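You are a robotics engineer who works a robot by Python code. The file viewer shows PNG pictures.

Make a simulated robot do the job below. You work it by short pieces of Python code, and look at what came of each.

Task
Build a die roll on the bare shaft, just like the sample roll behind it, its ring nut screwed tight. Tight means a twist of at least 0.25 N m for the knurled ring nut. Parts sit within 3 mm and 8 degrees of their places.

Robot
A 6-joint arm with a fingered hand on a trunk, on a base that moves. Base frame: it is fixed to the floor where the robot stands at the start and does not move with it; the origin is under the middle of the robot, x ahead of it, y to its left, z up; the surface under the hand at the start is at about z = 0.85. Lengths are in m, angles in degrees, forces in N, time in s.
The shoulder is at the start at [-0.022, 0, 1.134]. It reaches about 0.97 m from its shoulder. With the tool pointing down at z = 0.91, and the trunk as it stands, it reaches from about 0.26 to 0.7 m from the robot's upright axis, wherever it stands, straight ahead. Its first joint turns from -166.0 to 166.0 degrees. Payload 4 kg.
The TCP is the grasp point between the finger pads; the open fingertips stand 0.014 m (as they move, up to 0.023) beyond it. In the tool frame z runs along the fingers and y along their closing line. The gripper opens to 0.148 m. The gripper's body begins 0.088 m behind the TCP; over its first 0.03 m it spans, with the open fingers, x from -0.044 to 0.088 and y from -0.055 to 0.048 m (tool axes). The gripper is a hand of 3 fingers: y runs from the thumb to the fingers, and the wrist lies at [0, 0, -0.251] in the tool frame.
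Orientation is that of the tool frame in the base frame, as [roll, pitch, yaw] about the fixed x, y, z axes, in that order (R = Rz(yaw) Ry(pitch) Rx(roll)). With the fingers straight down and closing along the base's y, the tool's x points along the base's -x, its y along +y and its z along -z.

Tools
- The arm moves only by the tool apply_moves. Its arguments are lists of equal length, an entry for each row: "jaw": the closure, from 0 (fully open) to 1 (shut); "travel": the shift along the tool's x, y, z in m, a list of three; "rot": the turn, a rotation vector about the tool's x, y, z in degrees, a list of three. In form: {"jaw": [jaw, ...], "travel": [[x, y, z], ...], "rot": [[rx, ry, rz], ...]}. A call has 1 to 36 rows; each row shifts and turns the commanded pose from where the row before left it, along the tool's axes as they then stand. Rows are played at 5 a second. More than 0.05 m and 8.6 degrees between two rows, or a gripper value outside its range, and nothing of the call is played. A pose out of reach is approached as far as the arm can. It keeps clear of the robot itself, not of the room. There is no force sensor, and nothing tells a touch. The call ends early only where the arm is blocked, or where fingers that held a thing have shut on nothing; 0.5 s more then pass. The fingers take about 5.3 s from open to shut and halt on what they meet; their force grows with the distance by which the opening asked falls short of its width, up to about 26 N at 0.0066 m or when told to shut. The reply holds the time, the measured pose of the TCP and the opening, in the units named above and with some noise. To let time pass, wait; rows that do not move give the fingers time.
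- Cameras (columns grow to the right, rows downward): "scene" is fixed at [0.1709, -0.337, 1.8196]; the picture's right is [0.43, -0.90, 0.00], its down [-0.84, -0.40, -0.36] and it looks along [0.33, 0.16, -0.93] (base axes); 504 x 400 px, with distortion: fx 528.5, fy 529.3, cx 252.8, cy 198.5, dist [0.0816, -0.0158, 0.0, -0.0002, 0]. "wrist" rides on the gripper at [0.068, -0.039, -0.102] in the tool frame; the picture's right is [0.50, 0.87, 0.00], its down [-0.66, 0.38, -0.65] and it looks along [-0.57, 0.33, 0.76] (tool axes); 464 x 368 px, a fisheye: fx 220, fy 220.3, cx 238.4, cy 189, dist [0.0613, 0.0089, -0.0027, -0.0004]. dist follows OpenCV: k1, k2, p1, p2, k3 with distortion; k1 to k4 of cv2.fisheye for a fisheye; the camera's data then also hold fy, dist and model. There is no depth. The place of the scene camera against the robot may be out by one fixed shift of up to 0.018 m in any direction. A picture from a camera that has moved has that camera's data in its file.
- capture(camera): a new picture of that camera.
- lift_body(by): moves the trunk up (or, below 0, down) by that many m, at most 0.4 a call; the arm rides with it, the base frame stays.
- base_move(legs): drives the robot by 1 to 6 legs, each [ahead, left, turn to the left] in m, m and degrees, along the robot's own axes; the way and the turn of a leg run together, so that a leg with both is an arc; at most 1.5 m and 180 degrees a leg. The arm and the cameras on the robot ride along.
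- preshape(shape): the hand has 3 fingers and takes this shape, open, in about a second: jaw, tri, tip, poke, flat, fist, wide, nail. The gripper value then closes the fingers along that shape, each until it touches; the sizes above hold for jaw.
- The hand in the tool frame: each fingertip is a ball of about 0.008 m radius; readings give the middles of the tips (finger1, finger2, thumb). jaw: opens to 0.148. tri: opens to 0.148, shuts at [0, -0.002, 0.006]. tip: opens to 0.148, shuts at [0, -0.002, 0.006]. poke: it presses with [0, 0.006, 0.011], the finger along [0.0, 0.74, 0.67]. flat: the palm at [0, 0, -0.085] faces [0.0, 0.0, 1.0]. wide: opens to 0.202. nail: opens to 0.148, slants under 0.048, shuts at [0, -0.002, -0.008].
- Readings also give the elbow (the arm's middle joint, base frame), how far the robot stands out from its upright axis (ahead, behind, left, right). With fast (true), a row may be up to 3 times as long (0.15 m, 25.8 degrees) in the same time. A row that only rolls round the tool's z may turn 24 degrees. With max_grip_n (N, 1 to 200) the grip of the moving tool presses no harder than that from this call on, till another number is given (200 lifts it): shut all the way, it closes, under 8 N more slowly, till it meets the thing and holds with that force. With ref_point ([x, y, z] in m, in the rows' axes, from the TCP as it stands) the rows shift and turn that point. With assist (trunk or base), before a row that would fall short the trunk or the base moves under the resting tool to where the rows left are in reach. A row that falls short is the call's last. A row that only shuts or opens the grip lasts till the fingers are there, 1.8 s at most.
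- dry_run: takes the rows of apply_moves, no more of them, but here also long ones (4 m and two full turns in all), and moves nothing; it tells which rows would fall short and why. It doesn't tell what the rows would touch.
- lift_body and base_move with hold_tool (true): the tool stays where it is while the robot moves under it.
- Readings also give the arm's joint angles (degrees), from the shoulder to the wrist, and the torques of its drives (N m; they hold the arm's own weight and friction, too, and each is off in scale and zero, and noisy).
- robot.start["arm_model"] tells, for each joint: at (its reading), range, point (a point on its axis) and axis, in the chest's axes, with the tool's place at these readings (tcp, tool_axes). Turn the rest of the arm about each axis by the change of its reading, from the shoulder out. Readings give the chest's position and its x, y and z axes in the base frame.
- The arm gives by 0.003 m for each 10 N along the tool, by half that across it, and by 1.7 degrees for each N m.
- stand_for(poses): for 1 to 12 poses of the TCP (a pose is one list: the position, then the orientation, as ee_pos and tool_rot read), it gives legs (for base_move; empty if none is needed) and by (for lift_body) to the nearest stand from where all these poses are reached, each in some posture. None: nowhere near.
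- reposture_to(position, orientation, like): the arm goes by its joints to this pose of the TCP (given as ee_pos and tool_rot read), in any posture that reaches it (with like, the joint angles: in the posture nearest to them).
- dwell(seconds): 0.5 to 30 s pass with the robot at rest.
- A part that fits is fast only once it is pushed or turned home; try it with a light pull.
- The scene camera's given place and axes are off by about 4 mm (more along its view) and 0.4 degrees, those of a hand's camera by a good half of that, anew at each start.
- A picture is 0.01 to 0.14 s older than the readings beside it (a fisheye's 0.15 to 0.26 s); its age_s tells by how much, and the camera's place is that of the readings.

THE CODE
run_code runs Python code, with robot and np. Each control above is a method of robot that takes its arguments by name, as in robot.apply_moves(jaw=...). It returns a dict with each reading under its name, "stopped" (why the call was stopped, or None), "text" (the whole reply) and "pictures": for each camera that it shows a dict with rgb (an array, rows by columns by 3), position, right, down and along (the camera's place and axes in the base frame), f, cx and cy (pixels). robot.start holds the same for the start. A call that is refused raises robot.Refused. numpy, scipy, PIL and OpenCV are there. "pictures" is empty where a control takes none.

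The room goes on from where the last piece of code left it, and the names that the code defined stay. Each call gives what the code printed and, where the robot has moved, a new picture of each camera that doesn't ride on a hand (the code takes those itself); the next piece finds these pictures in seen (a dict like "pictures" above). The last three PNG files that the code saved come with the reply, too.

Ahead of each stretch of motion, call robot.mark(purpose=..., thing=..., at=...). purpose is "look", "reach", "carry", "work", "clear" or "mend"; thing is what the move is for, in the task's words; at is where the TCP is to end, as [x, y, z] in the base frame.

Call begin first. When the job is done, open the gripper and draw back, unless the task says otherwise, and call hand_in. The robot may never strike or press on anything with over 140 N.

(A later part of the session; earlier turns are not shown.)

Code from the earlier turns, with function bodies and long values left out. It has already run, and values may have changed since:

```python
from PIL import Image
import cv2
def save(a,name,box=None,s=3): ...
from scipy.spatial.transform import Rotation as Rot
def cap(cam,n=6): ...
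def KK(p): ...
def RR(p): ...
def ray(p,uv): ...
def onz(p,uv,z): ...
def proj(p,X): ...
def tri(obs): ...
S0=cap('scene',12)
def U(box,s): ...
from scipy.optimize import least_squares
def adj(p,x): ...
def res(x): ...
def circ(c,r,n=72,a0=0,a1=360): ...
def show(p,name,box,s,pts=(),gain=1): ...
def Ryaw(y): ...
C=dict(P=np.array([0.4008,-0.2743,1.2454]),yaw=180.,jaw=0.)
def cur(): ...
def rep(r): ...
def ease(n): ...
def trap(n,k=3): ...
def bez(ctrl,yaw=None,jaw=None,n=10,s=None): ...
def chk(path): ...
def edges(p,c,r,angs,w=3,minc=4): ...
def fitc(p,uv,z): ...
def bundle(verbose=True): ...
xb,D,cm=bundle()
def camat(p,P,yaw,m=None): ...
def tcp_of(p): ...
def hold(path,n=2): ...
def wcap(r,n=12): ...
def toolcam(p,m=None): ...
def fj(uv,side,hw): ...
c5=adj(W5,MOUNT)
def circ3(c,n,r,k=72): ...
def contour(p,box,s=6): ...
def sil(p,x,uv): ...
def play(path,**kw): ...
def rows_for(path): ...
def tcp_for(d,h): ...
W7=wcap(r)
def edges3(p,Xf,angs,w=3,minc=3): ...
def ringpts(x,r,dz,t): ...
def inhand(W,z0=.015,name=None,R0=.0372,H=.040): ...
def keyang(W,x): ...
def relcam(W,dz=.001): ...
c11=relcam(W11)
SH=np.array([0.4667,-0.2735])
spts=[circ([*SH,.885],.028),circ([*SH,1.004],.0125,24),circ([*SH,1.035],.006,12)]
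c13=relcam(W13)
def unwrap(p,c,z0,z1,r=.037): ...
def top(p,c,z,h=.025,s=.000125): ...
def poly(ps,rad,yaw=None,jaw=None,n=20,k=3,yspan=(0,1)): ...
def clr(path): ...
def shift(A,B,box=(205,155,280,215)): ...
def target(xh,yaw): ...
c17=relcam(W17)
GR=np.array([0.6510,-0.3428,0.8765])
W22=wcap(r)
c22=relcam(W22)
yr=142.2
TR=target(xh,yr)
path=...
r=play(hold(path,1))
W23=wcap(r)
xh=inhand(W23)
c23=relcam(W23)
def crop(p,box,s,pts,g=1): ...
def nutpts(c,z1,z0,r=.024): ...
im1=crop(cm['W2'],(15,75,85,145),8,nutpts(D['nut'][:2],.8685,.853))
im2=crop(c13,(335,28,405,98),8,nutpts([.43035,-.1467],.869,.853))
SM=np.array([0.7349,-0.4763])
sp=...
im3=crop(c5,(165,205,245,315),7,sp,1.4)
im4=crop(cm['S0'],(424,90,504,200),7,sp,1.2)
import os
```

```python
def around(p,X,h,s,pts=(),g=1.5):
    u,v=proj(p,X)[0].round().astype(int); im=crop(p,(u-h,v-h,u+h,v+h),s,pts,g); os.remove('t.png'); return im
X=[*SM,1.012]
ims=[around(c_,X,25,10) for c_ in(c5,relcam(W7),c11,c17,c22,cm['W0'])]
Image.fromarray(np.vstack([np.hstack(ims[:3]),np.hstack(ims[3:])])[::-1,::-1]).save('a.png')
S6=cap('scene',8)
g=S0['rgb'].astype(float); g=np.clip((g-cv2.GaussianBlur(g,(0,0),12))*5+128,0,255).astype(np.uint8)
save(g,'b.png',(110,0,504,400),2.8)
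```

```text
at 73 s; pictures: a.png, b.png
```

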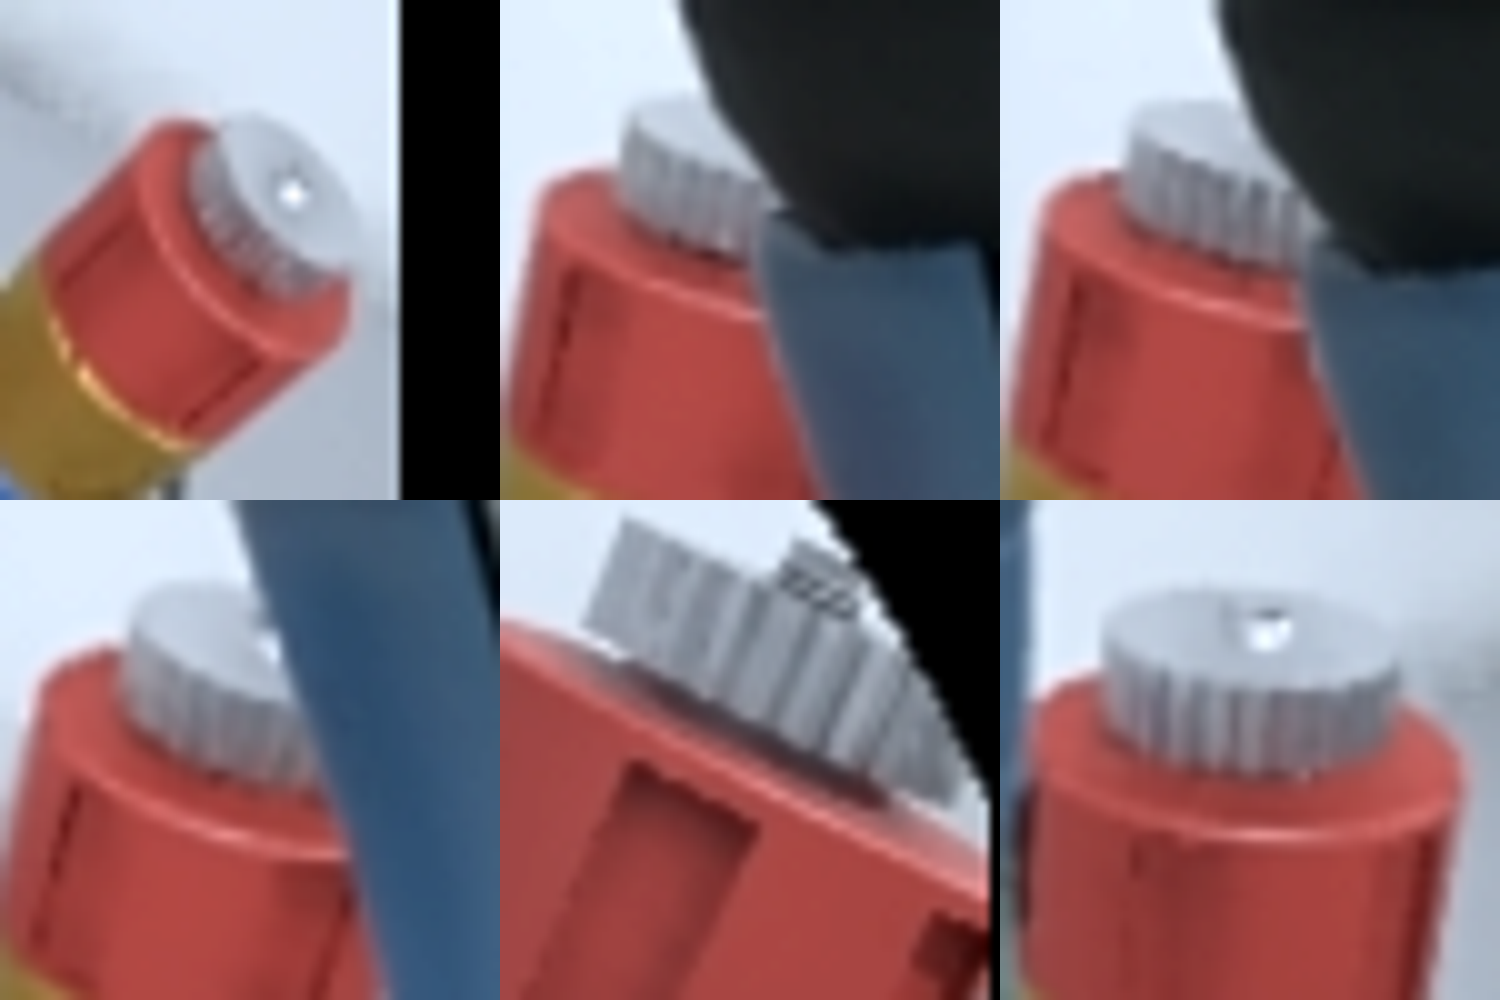

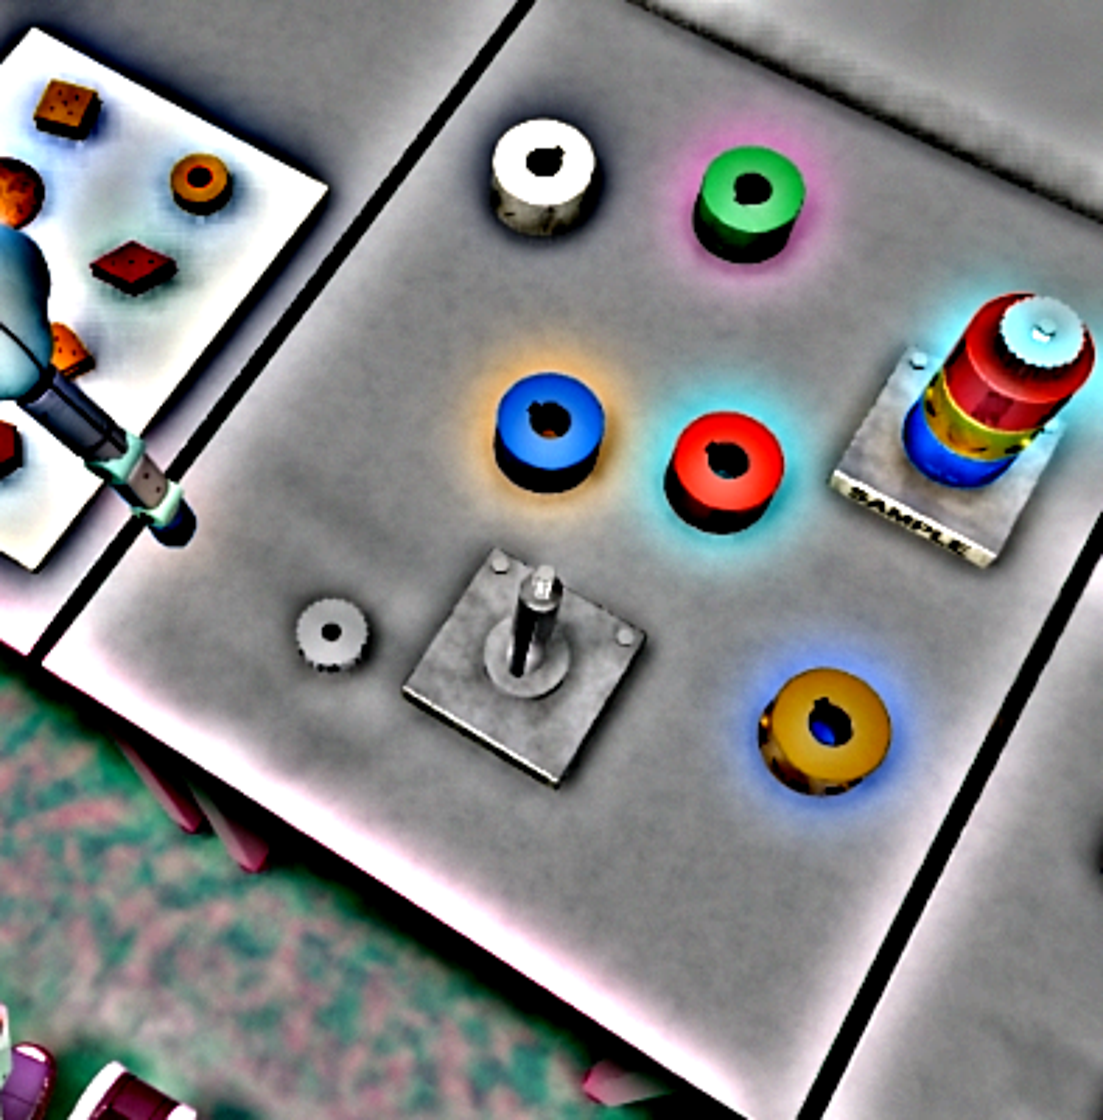

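```python
def clr2(path):
    m=1
    for q in path:
        r_=.008+.074*(1-q[4])
        balls=[(az,rr,dz,b_) for az in(-30,90,210) for rr,dz,b_ in[(r_,-.006,.008),(r_+.018,.017,.01),(.067,.05,.012)]]+[(30,.078,.102,.028),(0,0,.09,.055)]
        for az,rr,dz,b_ in balls:
            t=q[:3]+[rr*np.cos(np.radians(q[3]+az)),rr*np.sin(np.radians(q[3]+az)),dz]; d=np.linalg.norm(t[:2]-SH)
            m=min(m,np.hypot(max(d-.006,0),max(t[2]-1.036,0))-b_,np.hypot(max(d-.0375,0),max(t[2]-1.01,0))-b_)
    return m
robot.mark(purpose='clear',thing='red die ring',at=[*TR.round(3),1.06])
r=play(np.array([np.r_[C['P'],C['yaw'],0.41]]))
GN=np.array([0.4302,-0.1472,0.8678]); JN=1-.040/.148
path=poly([[*TR,1.08],[*GN[:2],1.06],GN],[(.04,.04),(.06,.07)],yaw=168,jaw=1-.066/.148,n=20,k=4,yspan=(.12,.85))
print(clr2(path[4:])); chk(path)
assert clr2(path[4:])>.012
robot.mark(purpose='reach',thing='knurled ring nut',at=GN.round(3).tolist())
r=play(hold(path,1))
W24=wcap(r); c24=relcam(W24)
show(c24,'a.png',(0,0,464,368),2.5,nutpts(GN[:2],.869,.854))
print(fitc(c24,edges(c24,[*GN[:2],.869],.006,range(0,360,10),4),.869))
```

```text
t 74.2 stopped None ee [0.4651, -0.2727, 0.9917] err mm [0.1 1.1 0.9] rot [-180.0, 0.0, 142.5] cmd yaw 142.2 w 0.0871
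   tips [[0.0446, 0.0256, 0.0065], [-0.0449, 0.0257, 0.0064], [0.0009, -0.0515, 0.0064]] 
   q [7.9, 13.8, 0.0, 116.5, 1.4, 42.7, -61.3] tau [0.4, -10.15, -0.2, -4.12, -0.02, 0.09, -0.15] chest [0.0094, -0.2171, 1.1381]
0.02946499512727516
rows 20 max step 0.0221 2.08
every row is in reach
fingertips at the last pose, as now bent (base frame): [[0.391, -0.113, 0.863], [0.479, -0.131, 0.863], [0.419, -0.198, 0.863]]
t 78.6 stopped None ee [0.4312, -0.1481, 0.8705] err mm [ 1.  -0.9  2.7] rot [-179.9, 0.0, 168.2] cmd yaw 168.0 w 0.0658
   tips [[0.0349, 0.0215, 0.006], [-0.035, 0.021, 0.0059], [-0.0008, -0.0406, 0.006]] 
   q [-10.1, 26.0, 0.0, 125.4, -3.7, 21.7, -64.7] tau [-0.03, -10.52, -0.13, -2.59, -0.11, 0.03, -0.11] chest [0.0095, -0.2171, 1.1382]
tcp by cam - cmd [-0.8  0.1  1.2] [-1.7982e+02  1.5000e-01  1.6819e+02]
(array([ 0.43104402, -0.14719862,  0.00624323]), np.float64(0.04805658819365729), 36)
at 79 s; pictures: scene, a.png
```

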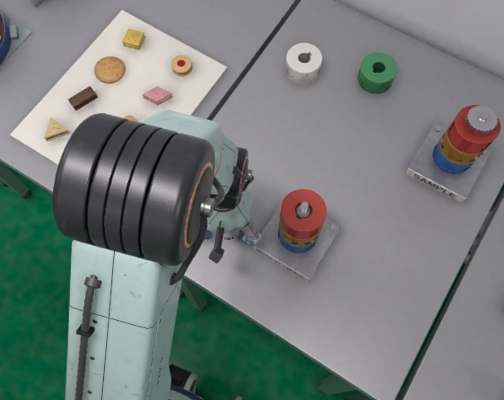

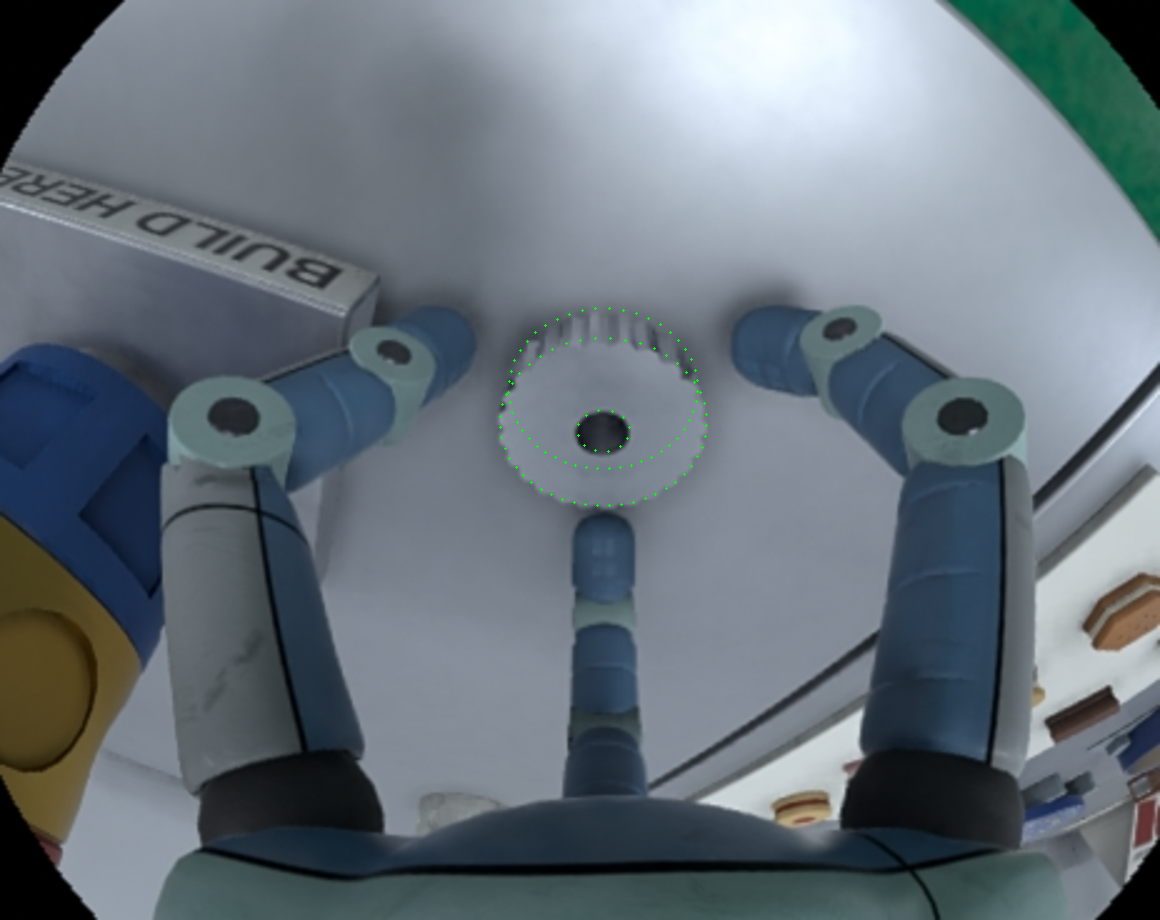

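```python
GN2=GN+[0.0002,0,-0.0008]
r=play(np.array([np.r_[GN2,168,C['jaw']+.03],np.r_[GN2,168,JN],np.r_[GN2,168,JN]]),max_grip_n=12)
W25=wcap(r)
def nuthand(W,z0=.001,name=None,xy=(0,0),bore=True):
    q=camat(W,[0,0,0],-30); x=np.array([*xy,z0,0,0.])
    cs=[(.0236,0,np.arange(0,360,1.3))]+([(.0062,0,range(0,360,6))] if bore else [])
    for w in(5,3,2.5):
        E=[(r_,dz,*edges3(q,lambda t:ringpts(x,r_,dz,t),an,w)) for r_,dz,an in cs]
        o=least_squares(lambda x:np.concatenate([((proj(q,ringpts(x,r_,dz,t))-uv)*n).sum(1) for r_,dz,t,uv,n in E if len(t)]),x,loss='soft_l1',f_scale=1,x_scale=[.001]*3+[.02]*2); x=o.x
    print('nut in hand top centre mm',(x[:3]*1e3).round(2),'tilt',np.degrees(x[3:]).round(2),'res',np.median(abs(o.fun)).round(2))
    if name: show(q,name,(160,90,320,240),7,[ringpts(x,r_,dz,np.radians(list(an))[::3]) for r_,dz,an in cs]+[ringpts(x,.0236,-.0147,np.radians(np.arange(-70,70,4)))])
    return x
xn=nuthand(W25,name='a.png')
robot.mark(purpose='carry',thing='knurled ring nut',at=[*SH,1.05])
r=play(hold(bez([GN2+[0,0,.012]],n=3),1))
W26=wcap(r); xn=nuthand(W26,name='b.png'); print(shift(W25,W26,(222,155,262,190)))
```

```text
t 80.5 stopped None ee [0.4306, -0.1477, 0.8694] err mm [ 0.2 -0.5  2.4] rot [-179.9, 0.0, 168.2] cmd yaw 168.0 w 0.0428
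   tips [[0.0254, 0.0149, 0.0045], [-0.0271, 0.0149, 0.0043], [0.0004, -0.027, 0.006]] 
   q [-10.1, 26.3, 0.0, 125.4, -3.7, 21.5, -64.6] tau [-0.16, -11.47, -0.27, -2.94, 0.0, 0.02, -0.15] chest [0.0095, -0.2171, 1.1382]
tcp by cam - cmd [-0.2 -0.1  1.3] [-1.7983e+02  7.0000e-02  1.6817e+02]
nut in hand top centre mm [-1.05 -1.49  3.12] tilt [ 0.26 -0.14] res 0.5
t 81.8 stopped None ee [0.4308, -0.1472, 0.8812] err mm [0.4 0.  2.2] rot [-179.8, 0.0, 168.2] cmd yaw 168.0 w 0.0428
   tips [[0.0254, 0.0149, 0.0045], [-0.0246, 0.0148, 0.0047], [0.0002, -0.0271, 0.0048]] 
   q [-10.2, 24.5, 0.0, 125.5, -3.5, 23.2, -64.9] tau [-0.09, -10.92, -0.26, -3.16, -0.03, 0.11, -0.15] chest [0.0095, -0.2171, 1.1382]
tcp by cam - cmd [-0.3  0.8  1.4] [-1.7987e+02 -2.0000e-02  1.6819e+02]
nut in hand top centre mm [-1.06 -1.51  2.85] tilt [0.57 0.1 ] res 0.48
[ 0.26 -0.36]
at 82 s; pictures: scene, a.png, b.png
```

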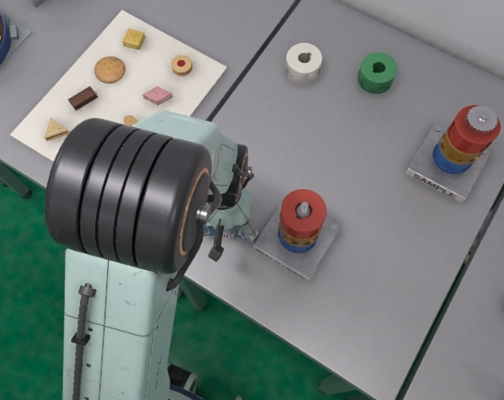

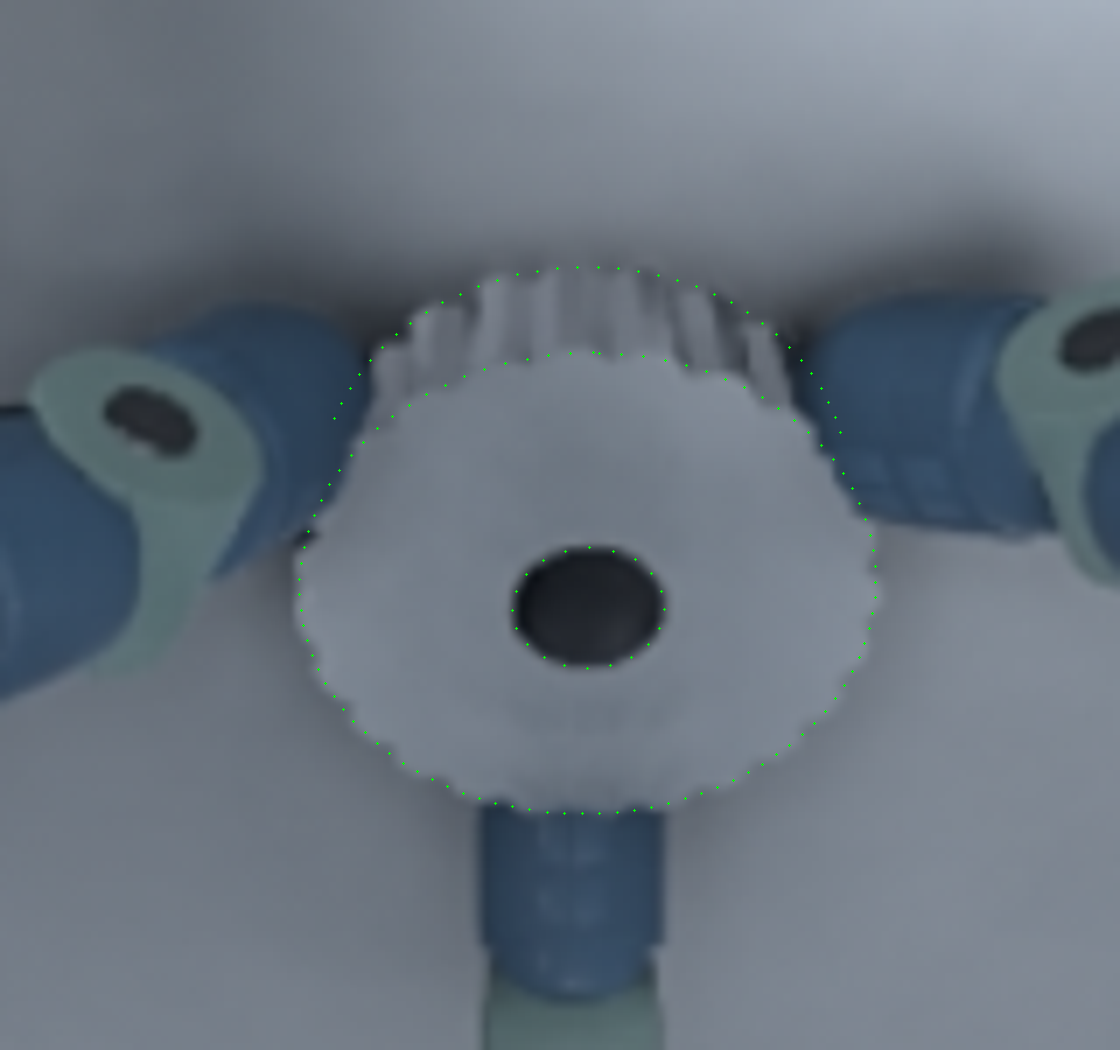

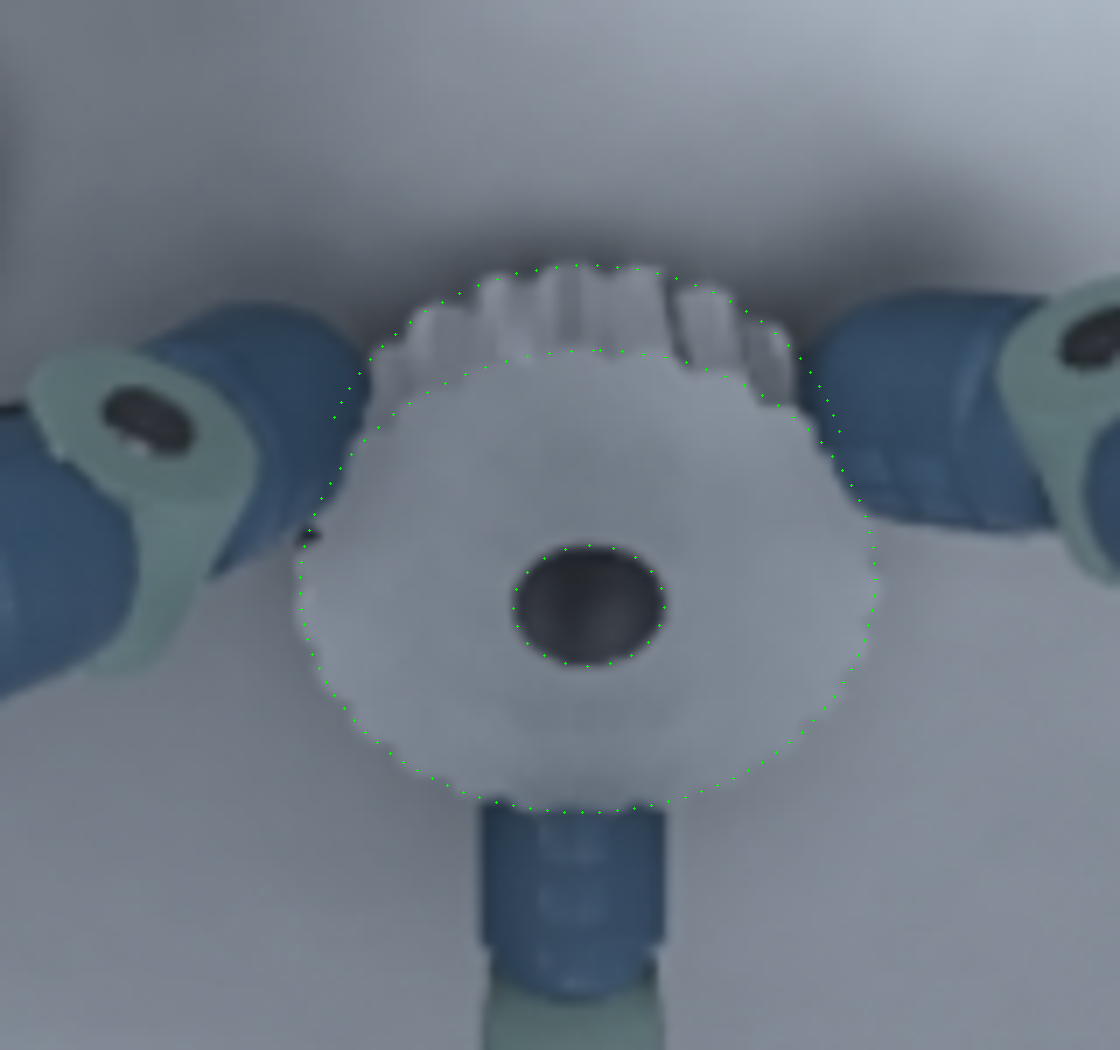

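```python
E=np.r_[SH+.03*np.array([np.cos(np.radians(102)),np.sin(np.radians(102))]),1.063]
path=poly([[*GN2[:2],1.066],E],[(.09,.07)],yaw=248,n=19,k=5,yspan=(.2,1))
print(clr2(path)); chk(path); assert clr2(path)>.008
r=play(hold(path,2))
W27=wcap(r); xn=nuthand(W27,.003,xy=xn[:2]); c27=relcam(W27)
show(c27,'a.png',(0,0,464,368),2.5,[circ([*SH,1.0355],.005,12),circ([*SH,1.0095],.037)])
show(c27,'b.png',(170,20,310,170),7.5,[circ([*SH,1.0355],.005,12),circ([*SH,1.0095],.037)])
```

```text
0.019627547388971423
rows 19 max step 0.0172 6.67
every row is in reach
fingertips at the last pose, as now bent (base frame): [[0.437, -0.262, 1.06], [0.456, -0.215, 1.06], [0.486, -0.254, 1.06]]
t 86.3 stopped None ee [0.4604, -0.244, 1.0643] err mm [-0.1  0.2  1.3] rot [-179.9, 0.0, -111.8] cmd yaw 248.0 w 0.0426
   tips [[0.0254, 0.0149, 0.0045], [-0.0246, 0.0148, 0.0047], [0.0002, -0.0271, 0.0048]] 
   q [4.0, 6.1, 0.0, 113.3, 0.7, 53.5, -162.5] tau [0.04, -9.57, -0.25, -5.36, -0.14, 0.08, -0.11] chest [0.0095, -0.2171, 1.1382]
tcp by cam - cmd [ 0.5 -0.1  1.6] [-179.93    0.2  -111.82]
nut in hand top centre mm [-1.13 -1.52  2.95] tilt [0.14 0.1 ] res 0.49
at 86 s; pictures: scene, a.png, b.png
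```

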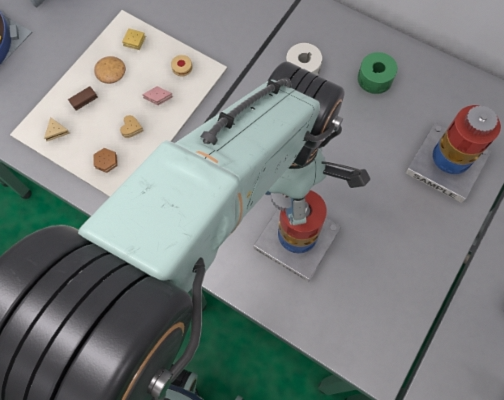

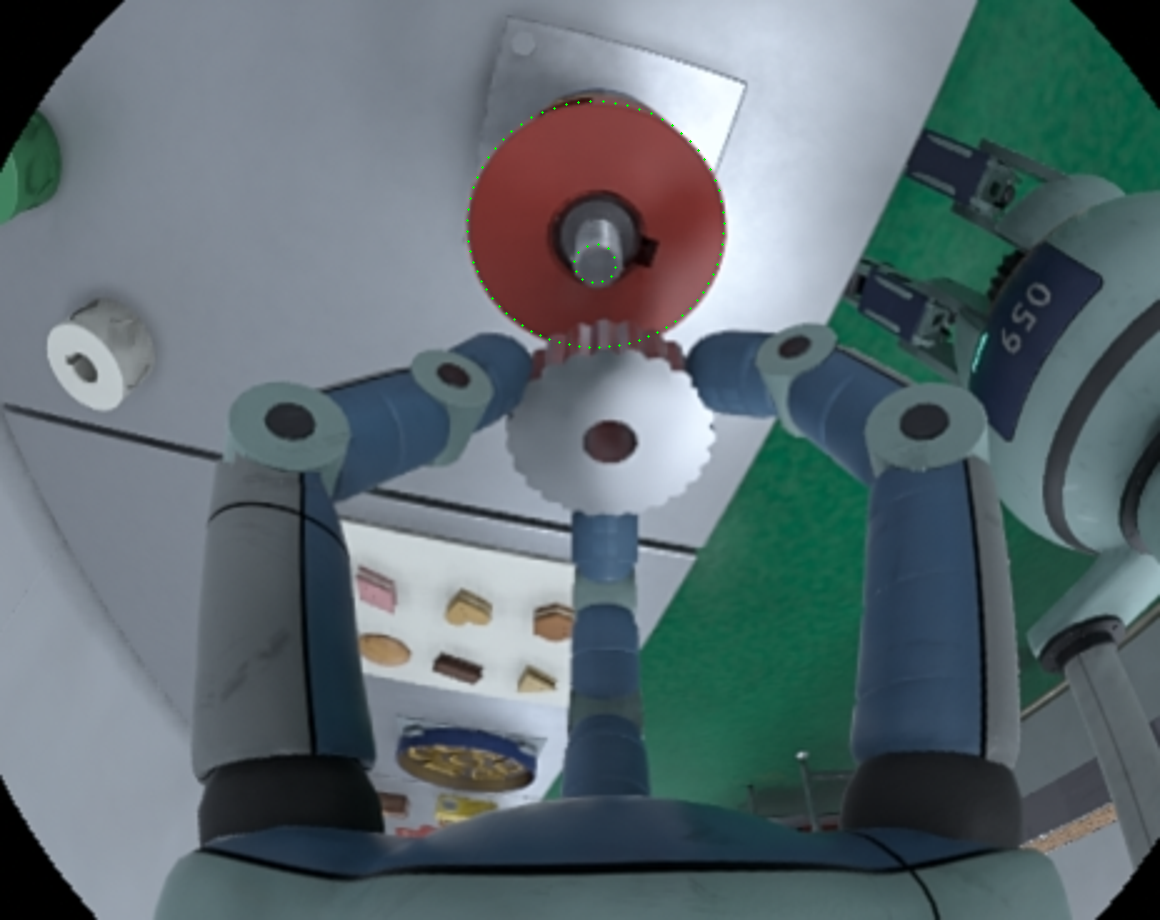

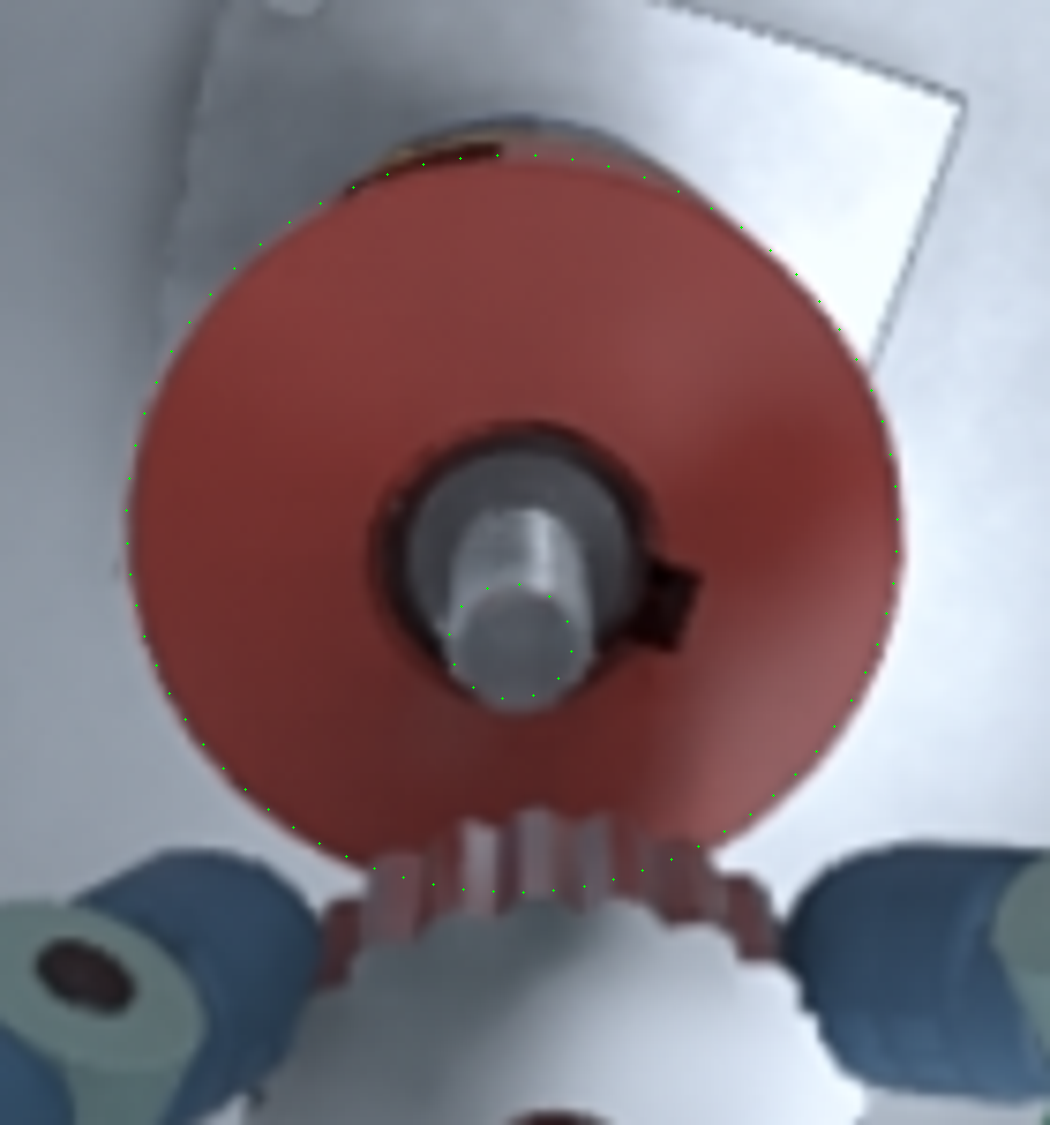

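```python
u7=U((170,20),7.5)
st=onz(c27,u7(519,648),1.0355)[0]; print(st, fitc(c27,edges(c27,st,.005,range(190,380,6),2,2),1.0355), fitc(c27,edges(c27,[*SH,1.0095],.037,list(range(130,240,3))+list(range(320,430,3)),3),1.0095))
AX=st[:2].copy()
def at_axis(z,yaw,jaw,off,ax=None):
    ax=AX if ax is None else ax
    return np.r_[ax-Rot.from_euler('z',yaw+30,degrees=True).apply([off[0],off[1],0])[:2],z,yaw,jaw]
off=xn[:2].copy()
q=at_axis(1.053,248,JN,off); print(q)
path=bez([[*q[:2],1.063],[*q[:2],1.062],q[:3]],n=6,s=np.array([.08,.22,.42,.64,.85,1]))
path=np.vstack([path,[at_axis(z,248,JN,off) for z in(1.0515,1.050,1.0485,1.047)]])
r=play(hold(path,2))
W28=wcap(r); xn=nuthand(W28,.003,xy=xn[:2],name='b.png'); c28=relcam(W28)
def redrel(W,z0):
    q=camat(W,[0,0,0],-30); x=np.array([-.001,-.001,z0,0,0.]); an=list(range(-56,57,2))+list(range(100,125,2))+list(range(-124,-99,2))
    for w in(5,3):
        t,uv,n=edges3(q,lambda t:ringpts(x,.0372,0,t),an,w)
        o=least_squares(lambda y:((proj(q,ringpts(np.r_[y,0,0],.0372,0,t))-uv)*n).sum(1),x[:3],loss='soft_l1',f_scale=.3,x_scale=.001); x[:3]=o.x
    print('red top rel. TCP mm',(x[:3]*1e3).round(2),'res',np.median(abs(o.fun)).round(2)); return x
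show(c28,'a.png',(0,0,464,368),2.5,[circ([*AX,1.0355],.005,12),circ([*AX,1.0095],.037)])
```

```text
[ 0.46591995 -0.27310115  1.0355    ] (array([ 0.46578295, -0.27228601,  0.00583225]), np.float64(0.1783778531867929), 32) (array([ 0.46622046, -0.27254007,  0.03731889]), np.float64(0.06549356502340287), 74)
[  0.46758064  -0.274011     1.053      248.           0.72972973]
t 88.8 stopped None ee [0.4681, -0.2751, 1.0487] err mm [ 0.5 -1.1  1.7] rot [-179.9, 0.0, -111.8] cmd yaw 248.0 w 0.0426
   tips [[0.0254, 0.0149, 0.0045], [-0.0246, 0.0148, 0.0047], [0.0002, -0.0271, 0.0048]] 
   q [8.1, 8.8, 0.0, 112.7, 1.3, 51.5, -167.0] tau [0.42, -10.12, -0.18, -5.19, -0.04, 0.01, -0.15] chest [0.0095, -0.2171, 1.1382]
tcp by cam - cmd [ 0.4 -0.2  0.8] [-1.7997e+02  1.3000e-01 -1.1186e+02]
nut in hand top centre mm [-1.27 -1.47  2.89] tilt [ 0.15 -0.05] res 0.5
at 89 s; pictures: scene, b.png, a.png
```

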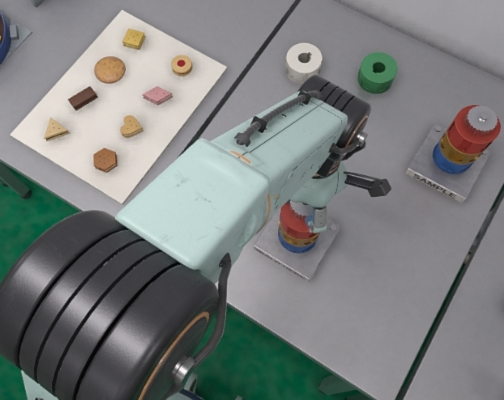

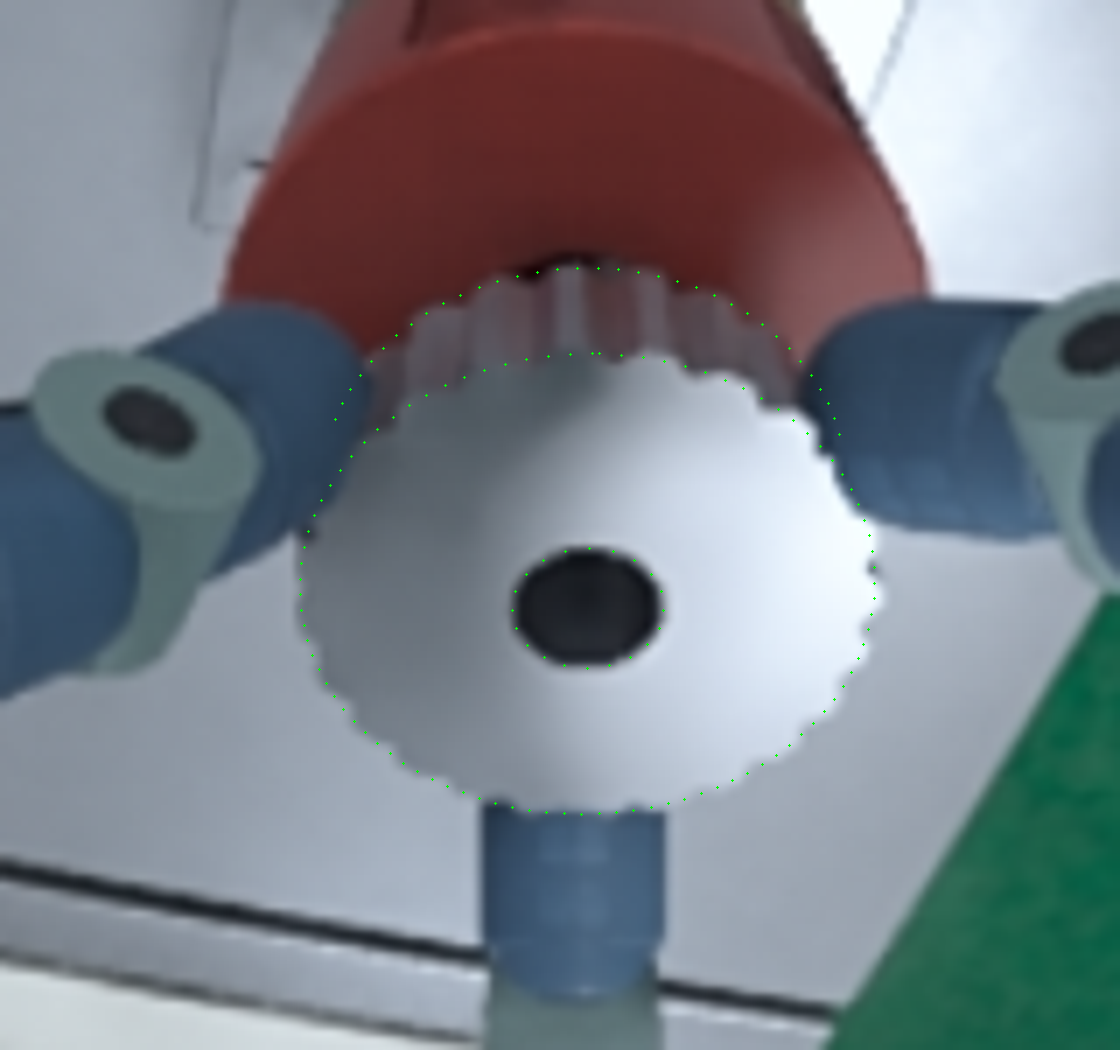

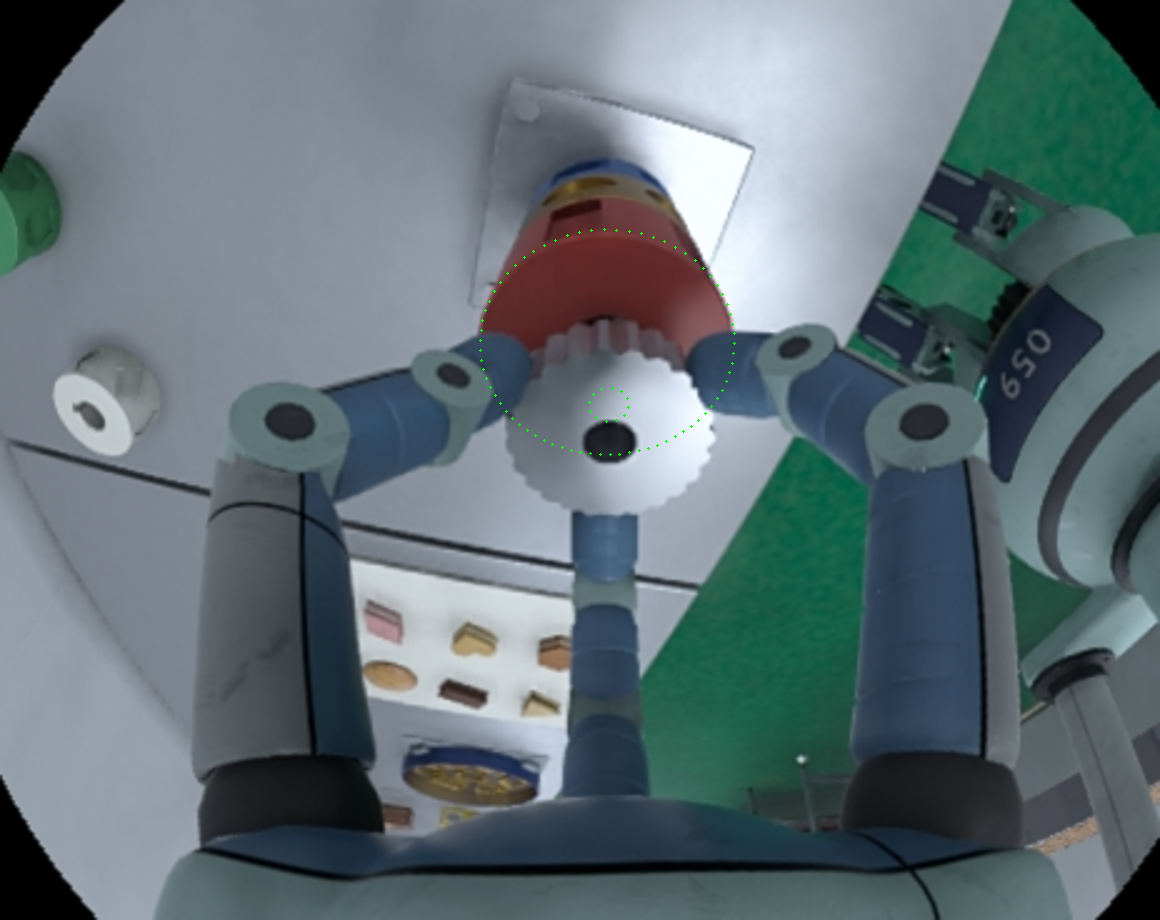

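```python
redrel(W28,-.039)
z=1.047
for i in range(10):
    z-=.002
    r=play(np.array([at_axis(z,248,JN,off)]))
    if r['stopped'] or r['joint torques'][1]>-9.2 or r['ee_pos'][2]-z>.004: break
W29=wcap(r); xn=nuthand(W29,.003,xy=xn[:2],name='b.png',bore=False); redrel(W29,1.0085-z); print(z)
```

```text
red top rel. TCP mm [ -1.74  -1.55 -36.31] res 1.23
t 89.3 stopped None ee [0.4674, -0.2739, 1.0466] err mm [-0.2  0.1  1.6] rot [-179.9, 0.0, -111.8] cmd yaw 248.0 w 0.0426
   tips [[0.0254, 0.0149, 0.0045], [-0.0246, 0.0148, 0.0047], [0.0002, -0.0271, 0.0048]] 
   q [8.1, 8.9, 0.0, 112.8, 1.4, 51.2, -167.0] tau [0.37, -9.78, -0.14, -5.09, -0.04, -0.04, -0.14] chest [0.0096, -0.2171, 1.1382]
t 89.9 stopped None ee [0.4678, -0.2746, 1.0452] err mm [ 0.2 -0.6  2.2] rot [-179.9, 0.0, -111.8] cmd yaw 248.0 w 0.0426
   tips [[0.0254, 0.0149, 0.0045], [-0.0246, 0.0148, 0.0047], [0.0002, -0.0271, 0.0048]] 
   q [8.1, 9.1, 0.0, 112.9, 1.4, 50.9, -167.0] tau [0.39, -9.59, -0.25, -4.99, -0.04, -0.05, -0.14] chest [0.0096, -0.2171, 1.1382]
t 90.4 stopped None ee [0.4689, -0.2737, 1.042] err mm [1.3 0.3 1. ] rot [-179.9, 0.0, -111.8] cmd yaw 248.0 w 0.0426
   tips [[0.0254, 0.0149, 0.0045], [-0.0246, 0.0148, 0.0047], [0.0002, -0.0271, 0.0048]] 
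   q [8.1, 9.3, 0.0, 113.0, 1.4, 50.6, -167.0] tau [0.35, -9.9, -0.14, -5.07, -0.03, 0.0, -0.14] chest [0.0096, -0.2171, 1.1382]
t 91.0 stopped None ee [0.4691, -0.2749, 1.0402] err mm [ 1.5 -0.9  1.2] rot [-179.9, 0.0, -111.8] cmd yaw 248.0 w 0.0426
   tips [[0.0254, 0.0149, 0.0045], [-0.0246, 0.0148, 0.0047], [0.0002, -0.0271, 0.0048]] 
   q [8.1, 9.5, 0.0, 113.1, 1.4, 50.2, -167.1] tau [0.46, -9.88, -0.12, -4.98, -0.05, -0.01, -0.14] chest [0.0096, -0.2171, 1.1382]
t 91.5 stopped None ee [0.4676, -0.2738, 1.0382] err mm [0.  0.2 1.2] rot [-179.9, 0.0, -111.8] cmd yaw 248.0 w 0.0426
   tips [[0.0254, 0.0149, 0.0045], [-0.0246, 0.0148, 0.0047], [0.0002, -0.0271, 0.0048]] 
   q [8.1, 9.7, 0.0, 113.2, 1.4, 50.0, -167.1] tau [0.37, -9.9, -0.21, -5.03, -0.04, -0.03, -0.14] chest [0.0096, -0.2171, 1.1382]
t 92.1 stopped None ee [0.4689, -0.2741, 1.0358] err mm [ 1.3 -0.1  0.8] rot [-179.9, 0.0, -111.8] cmd yaw 248.0 w 0.0426
   tips [[0.0254, 0.0149, 0.0045], [-0.0246, 0.0148, 0.0047], [0.0002, -0.0271, 0.0048]] 
   q [8.1, 9.8, 0.0, 113.5, 1.4, 49.7, -167.1] tau [0.19, -9.78, -0.2, -5.36, -0.16, -0.03, -0.13] chest [0.0095, -0.2171, 1.1382]
t 92.6 stopped None ee [0.4675, -0.2756, 1.0346] err mm [-0.1 -1.6  1.6] rot [-179.9, 0.0, -111.8] cmd yaw 248.0 w 0.0426
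   tips [[0.0254, 0.0149, 0.0045], [-0.0249, 0.0146, 0.0055], [0.0002, -0.0271, 0.0048]] 
   q [8.1, 10.0, 0.0, 113.6, 1.4, 49.4, -167.1] tau [0.36, -9.56, -0.27, -4.86, -0.2, -0.15, -0.1] chest [0.0095, -0.217, 1.1382]
t 93.3 stopped None ee [0.4674, -0.2756, 1.0342] err mm [-0.2 -1.6  3.2] rot [-179.9, 0.0, -111.8] cmd yaw 248.0 w 0.0432
   tips [[0.0254, 0.0149, 0.0045], [-0.0249, 0.0146, 0.0055], [0.0002, -0.0271, 0.0048]] 
   q [8.0, 10.0, 0.0, 113.6, 1.4, 49.2, -167.1] tau [0.46, -8.94, -0.22, -4.24, 0.02, -0.1, -0.17] chest [0.0093, -0.2171, 1.1382]
tcp by cam - cmd [-0.3 -0.1  3.1] [-1.7996e+02  1.6000e-01 -1.1185e+02]
nut in hand top centre mm [-1.19 -1.43  3.53] tilt [ 0.09 -0.01] res 0.61
red top rel. TCP mm [ -3.17  -1.37 -24.72] res 0.29
1.031
at 93 s; pictures: scene, b.png
```

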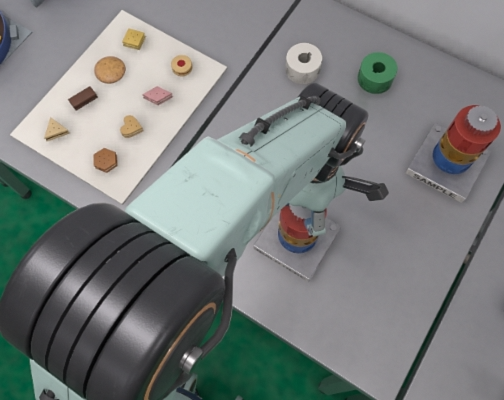

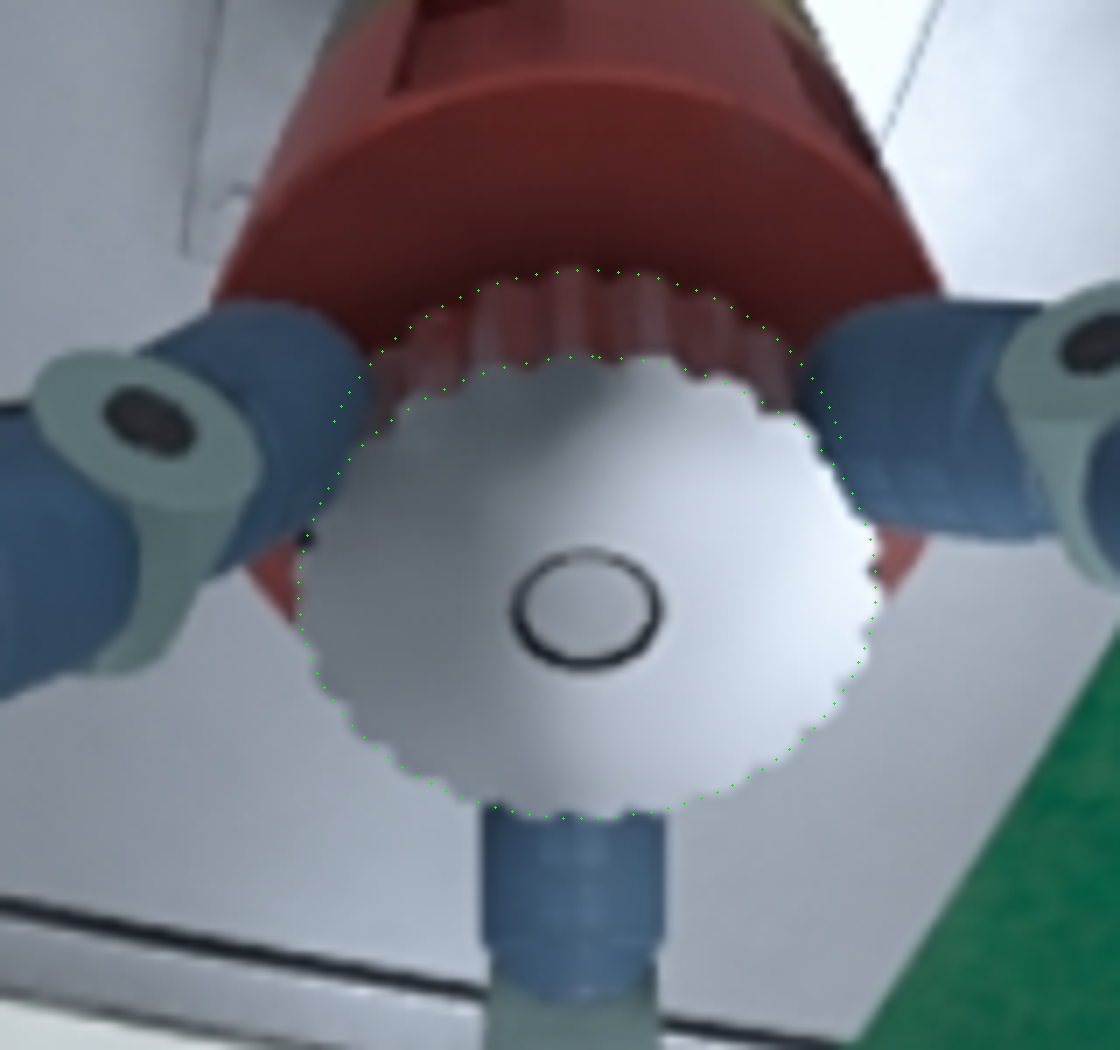

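```python
AX=np.array([0.4661,-0.2731]); PITCH=.00175
def stroke(y1,z0,off,n=17,k=3,jaw=None,dz=None):
    y0=C['yaw']; jaw=C['jaw'] if jaw is None else jaw; dz=PITCH*(y1-y0)/360 if dz is None else dz
    return np.array([at_axis(z0+dz*u,y0+(y1-y0)*u,jaw,off) for u in trap(n,k)])
robot.mark(purpose='work',thing='knurled ring nut',at=[*AX.round(3),1.025])
path=stroke(-86,1.031,off)
try:
    r=play(hold(path,1))
    W30=wcap(r); xn=nuthand(W30,.003,xy=xn[:2],name='b.png',bore=False); redrel(W30,-.023)
except robot.Refused as e: print('refused',e)
```

```text
t 97.1 stopped None ee [0.4687, -0.2726, 1.0326] err mm [0.7 0.6 3.2] rot [-180.0, 0.3, -85.8] cmd yaw -86.0 w 0.043
   tips [[0.0251, 0.0149, 0.0043], [-0.0255, 0.0151, 0.0053], [-0.0001, -0.027, 0.0064]] 
   q [8.0, 10.3, 0.0, 113.6, 1.7, 49.2, 166.8] tau [0.51, -8.78, -0.16, -3.67, 0.14, 0.16, -0.09] chest [0.0093, -0.2172, 1.1382]
tcp by cam - cmd [ 0.2 -0.7  2.3] [179.91   0.3  -85.83]
nut in hand top centre mm [-1.08 -1.58  3.8 ] tilt [-0.94 -0.03] res 0.69
red top rel. TCP mm [ -2.96  -1.53 -23.15] res 0.17
at 97 s; pictures: scene, b.png
```

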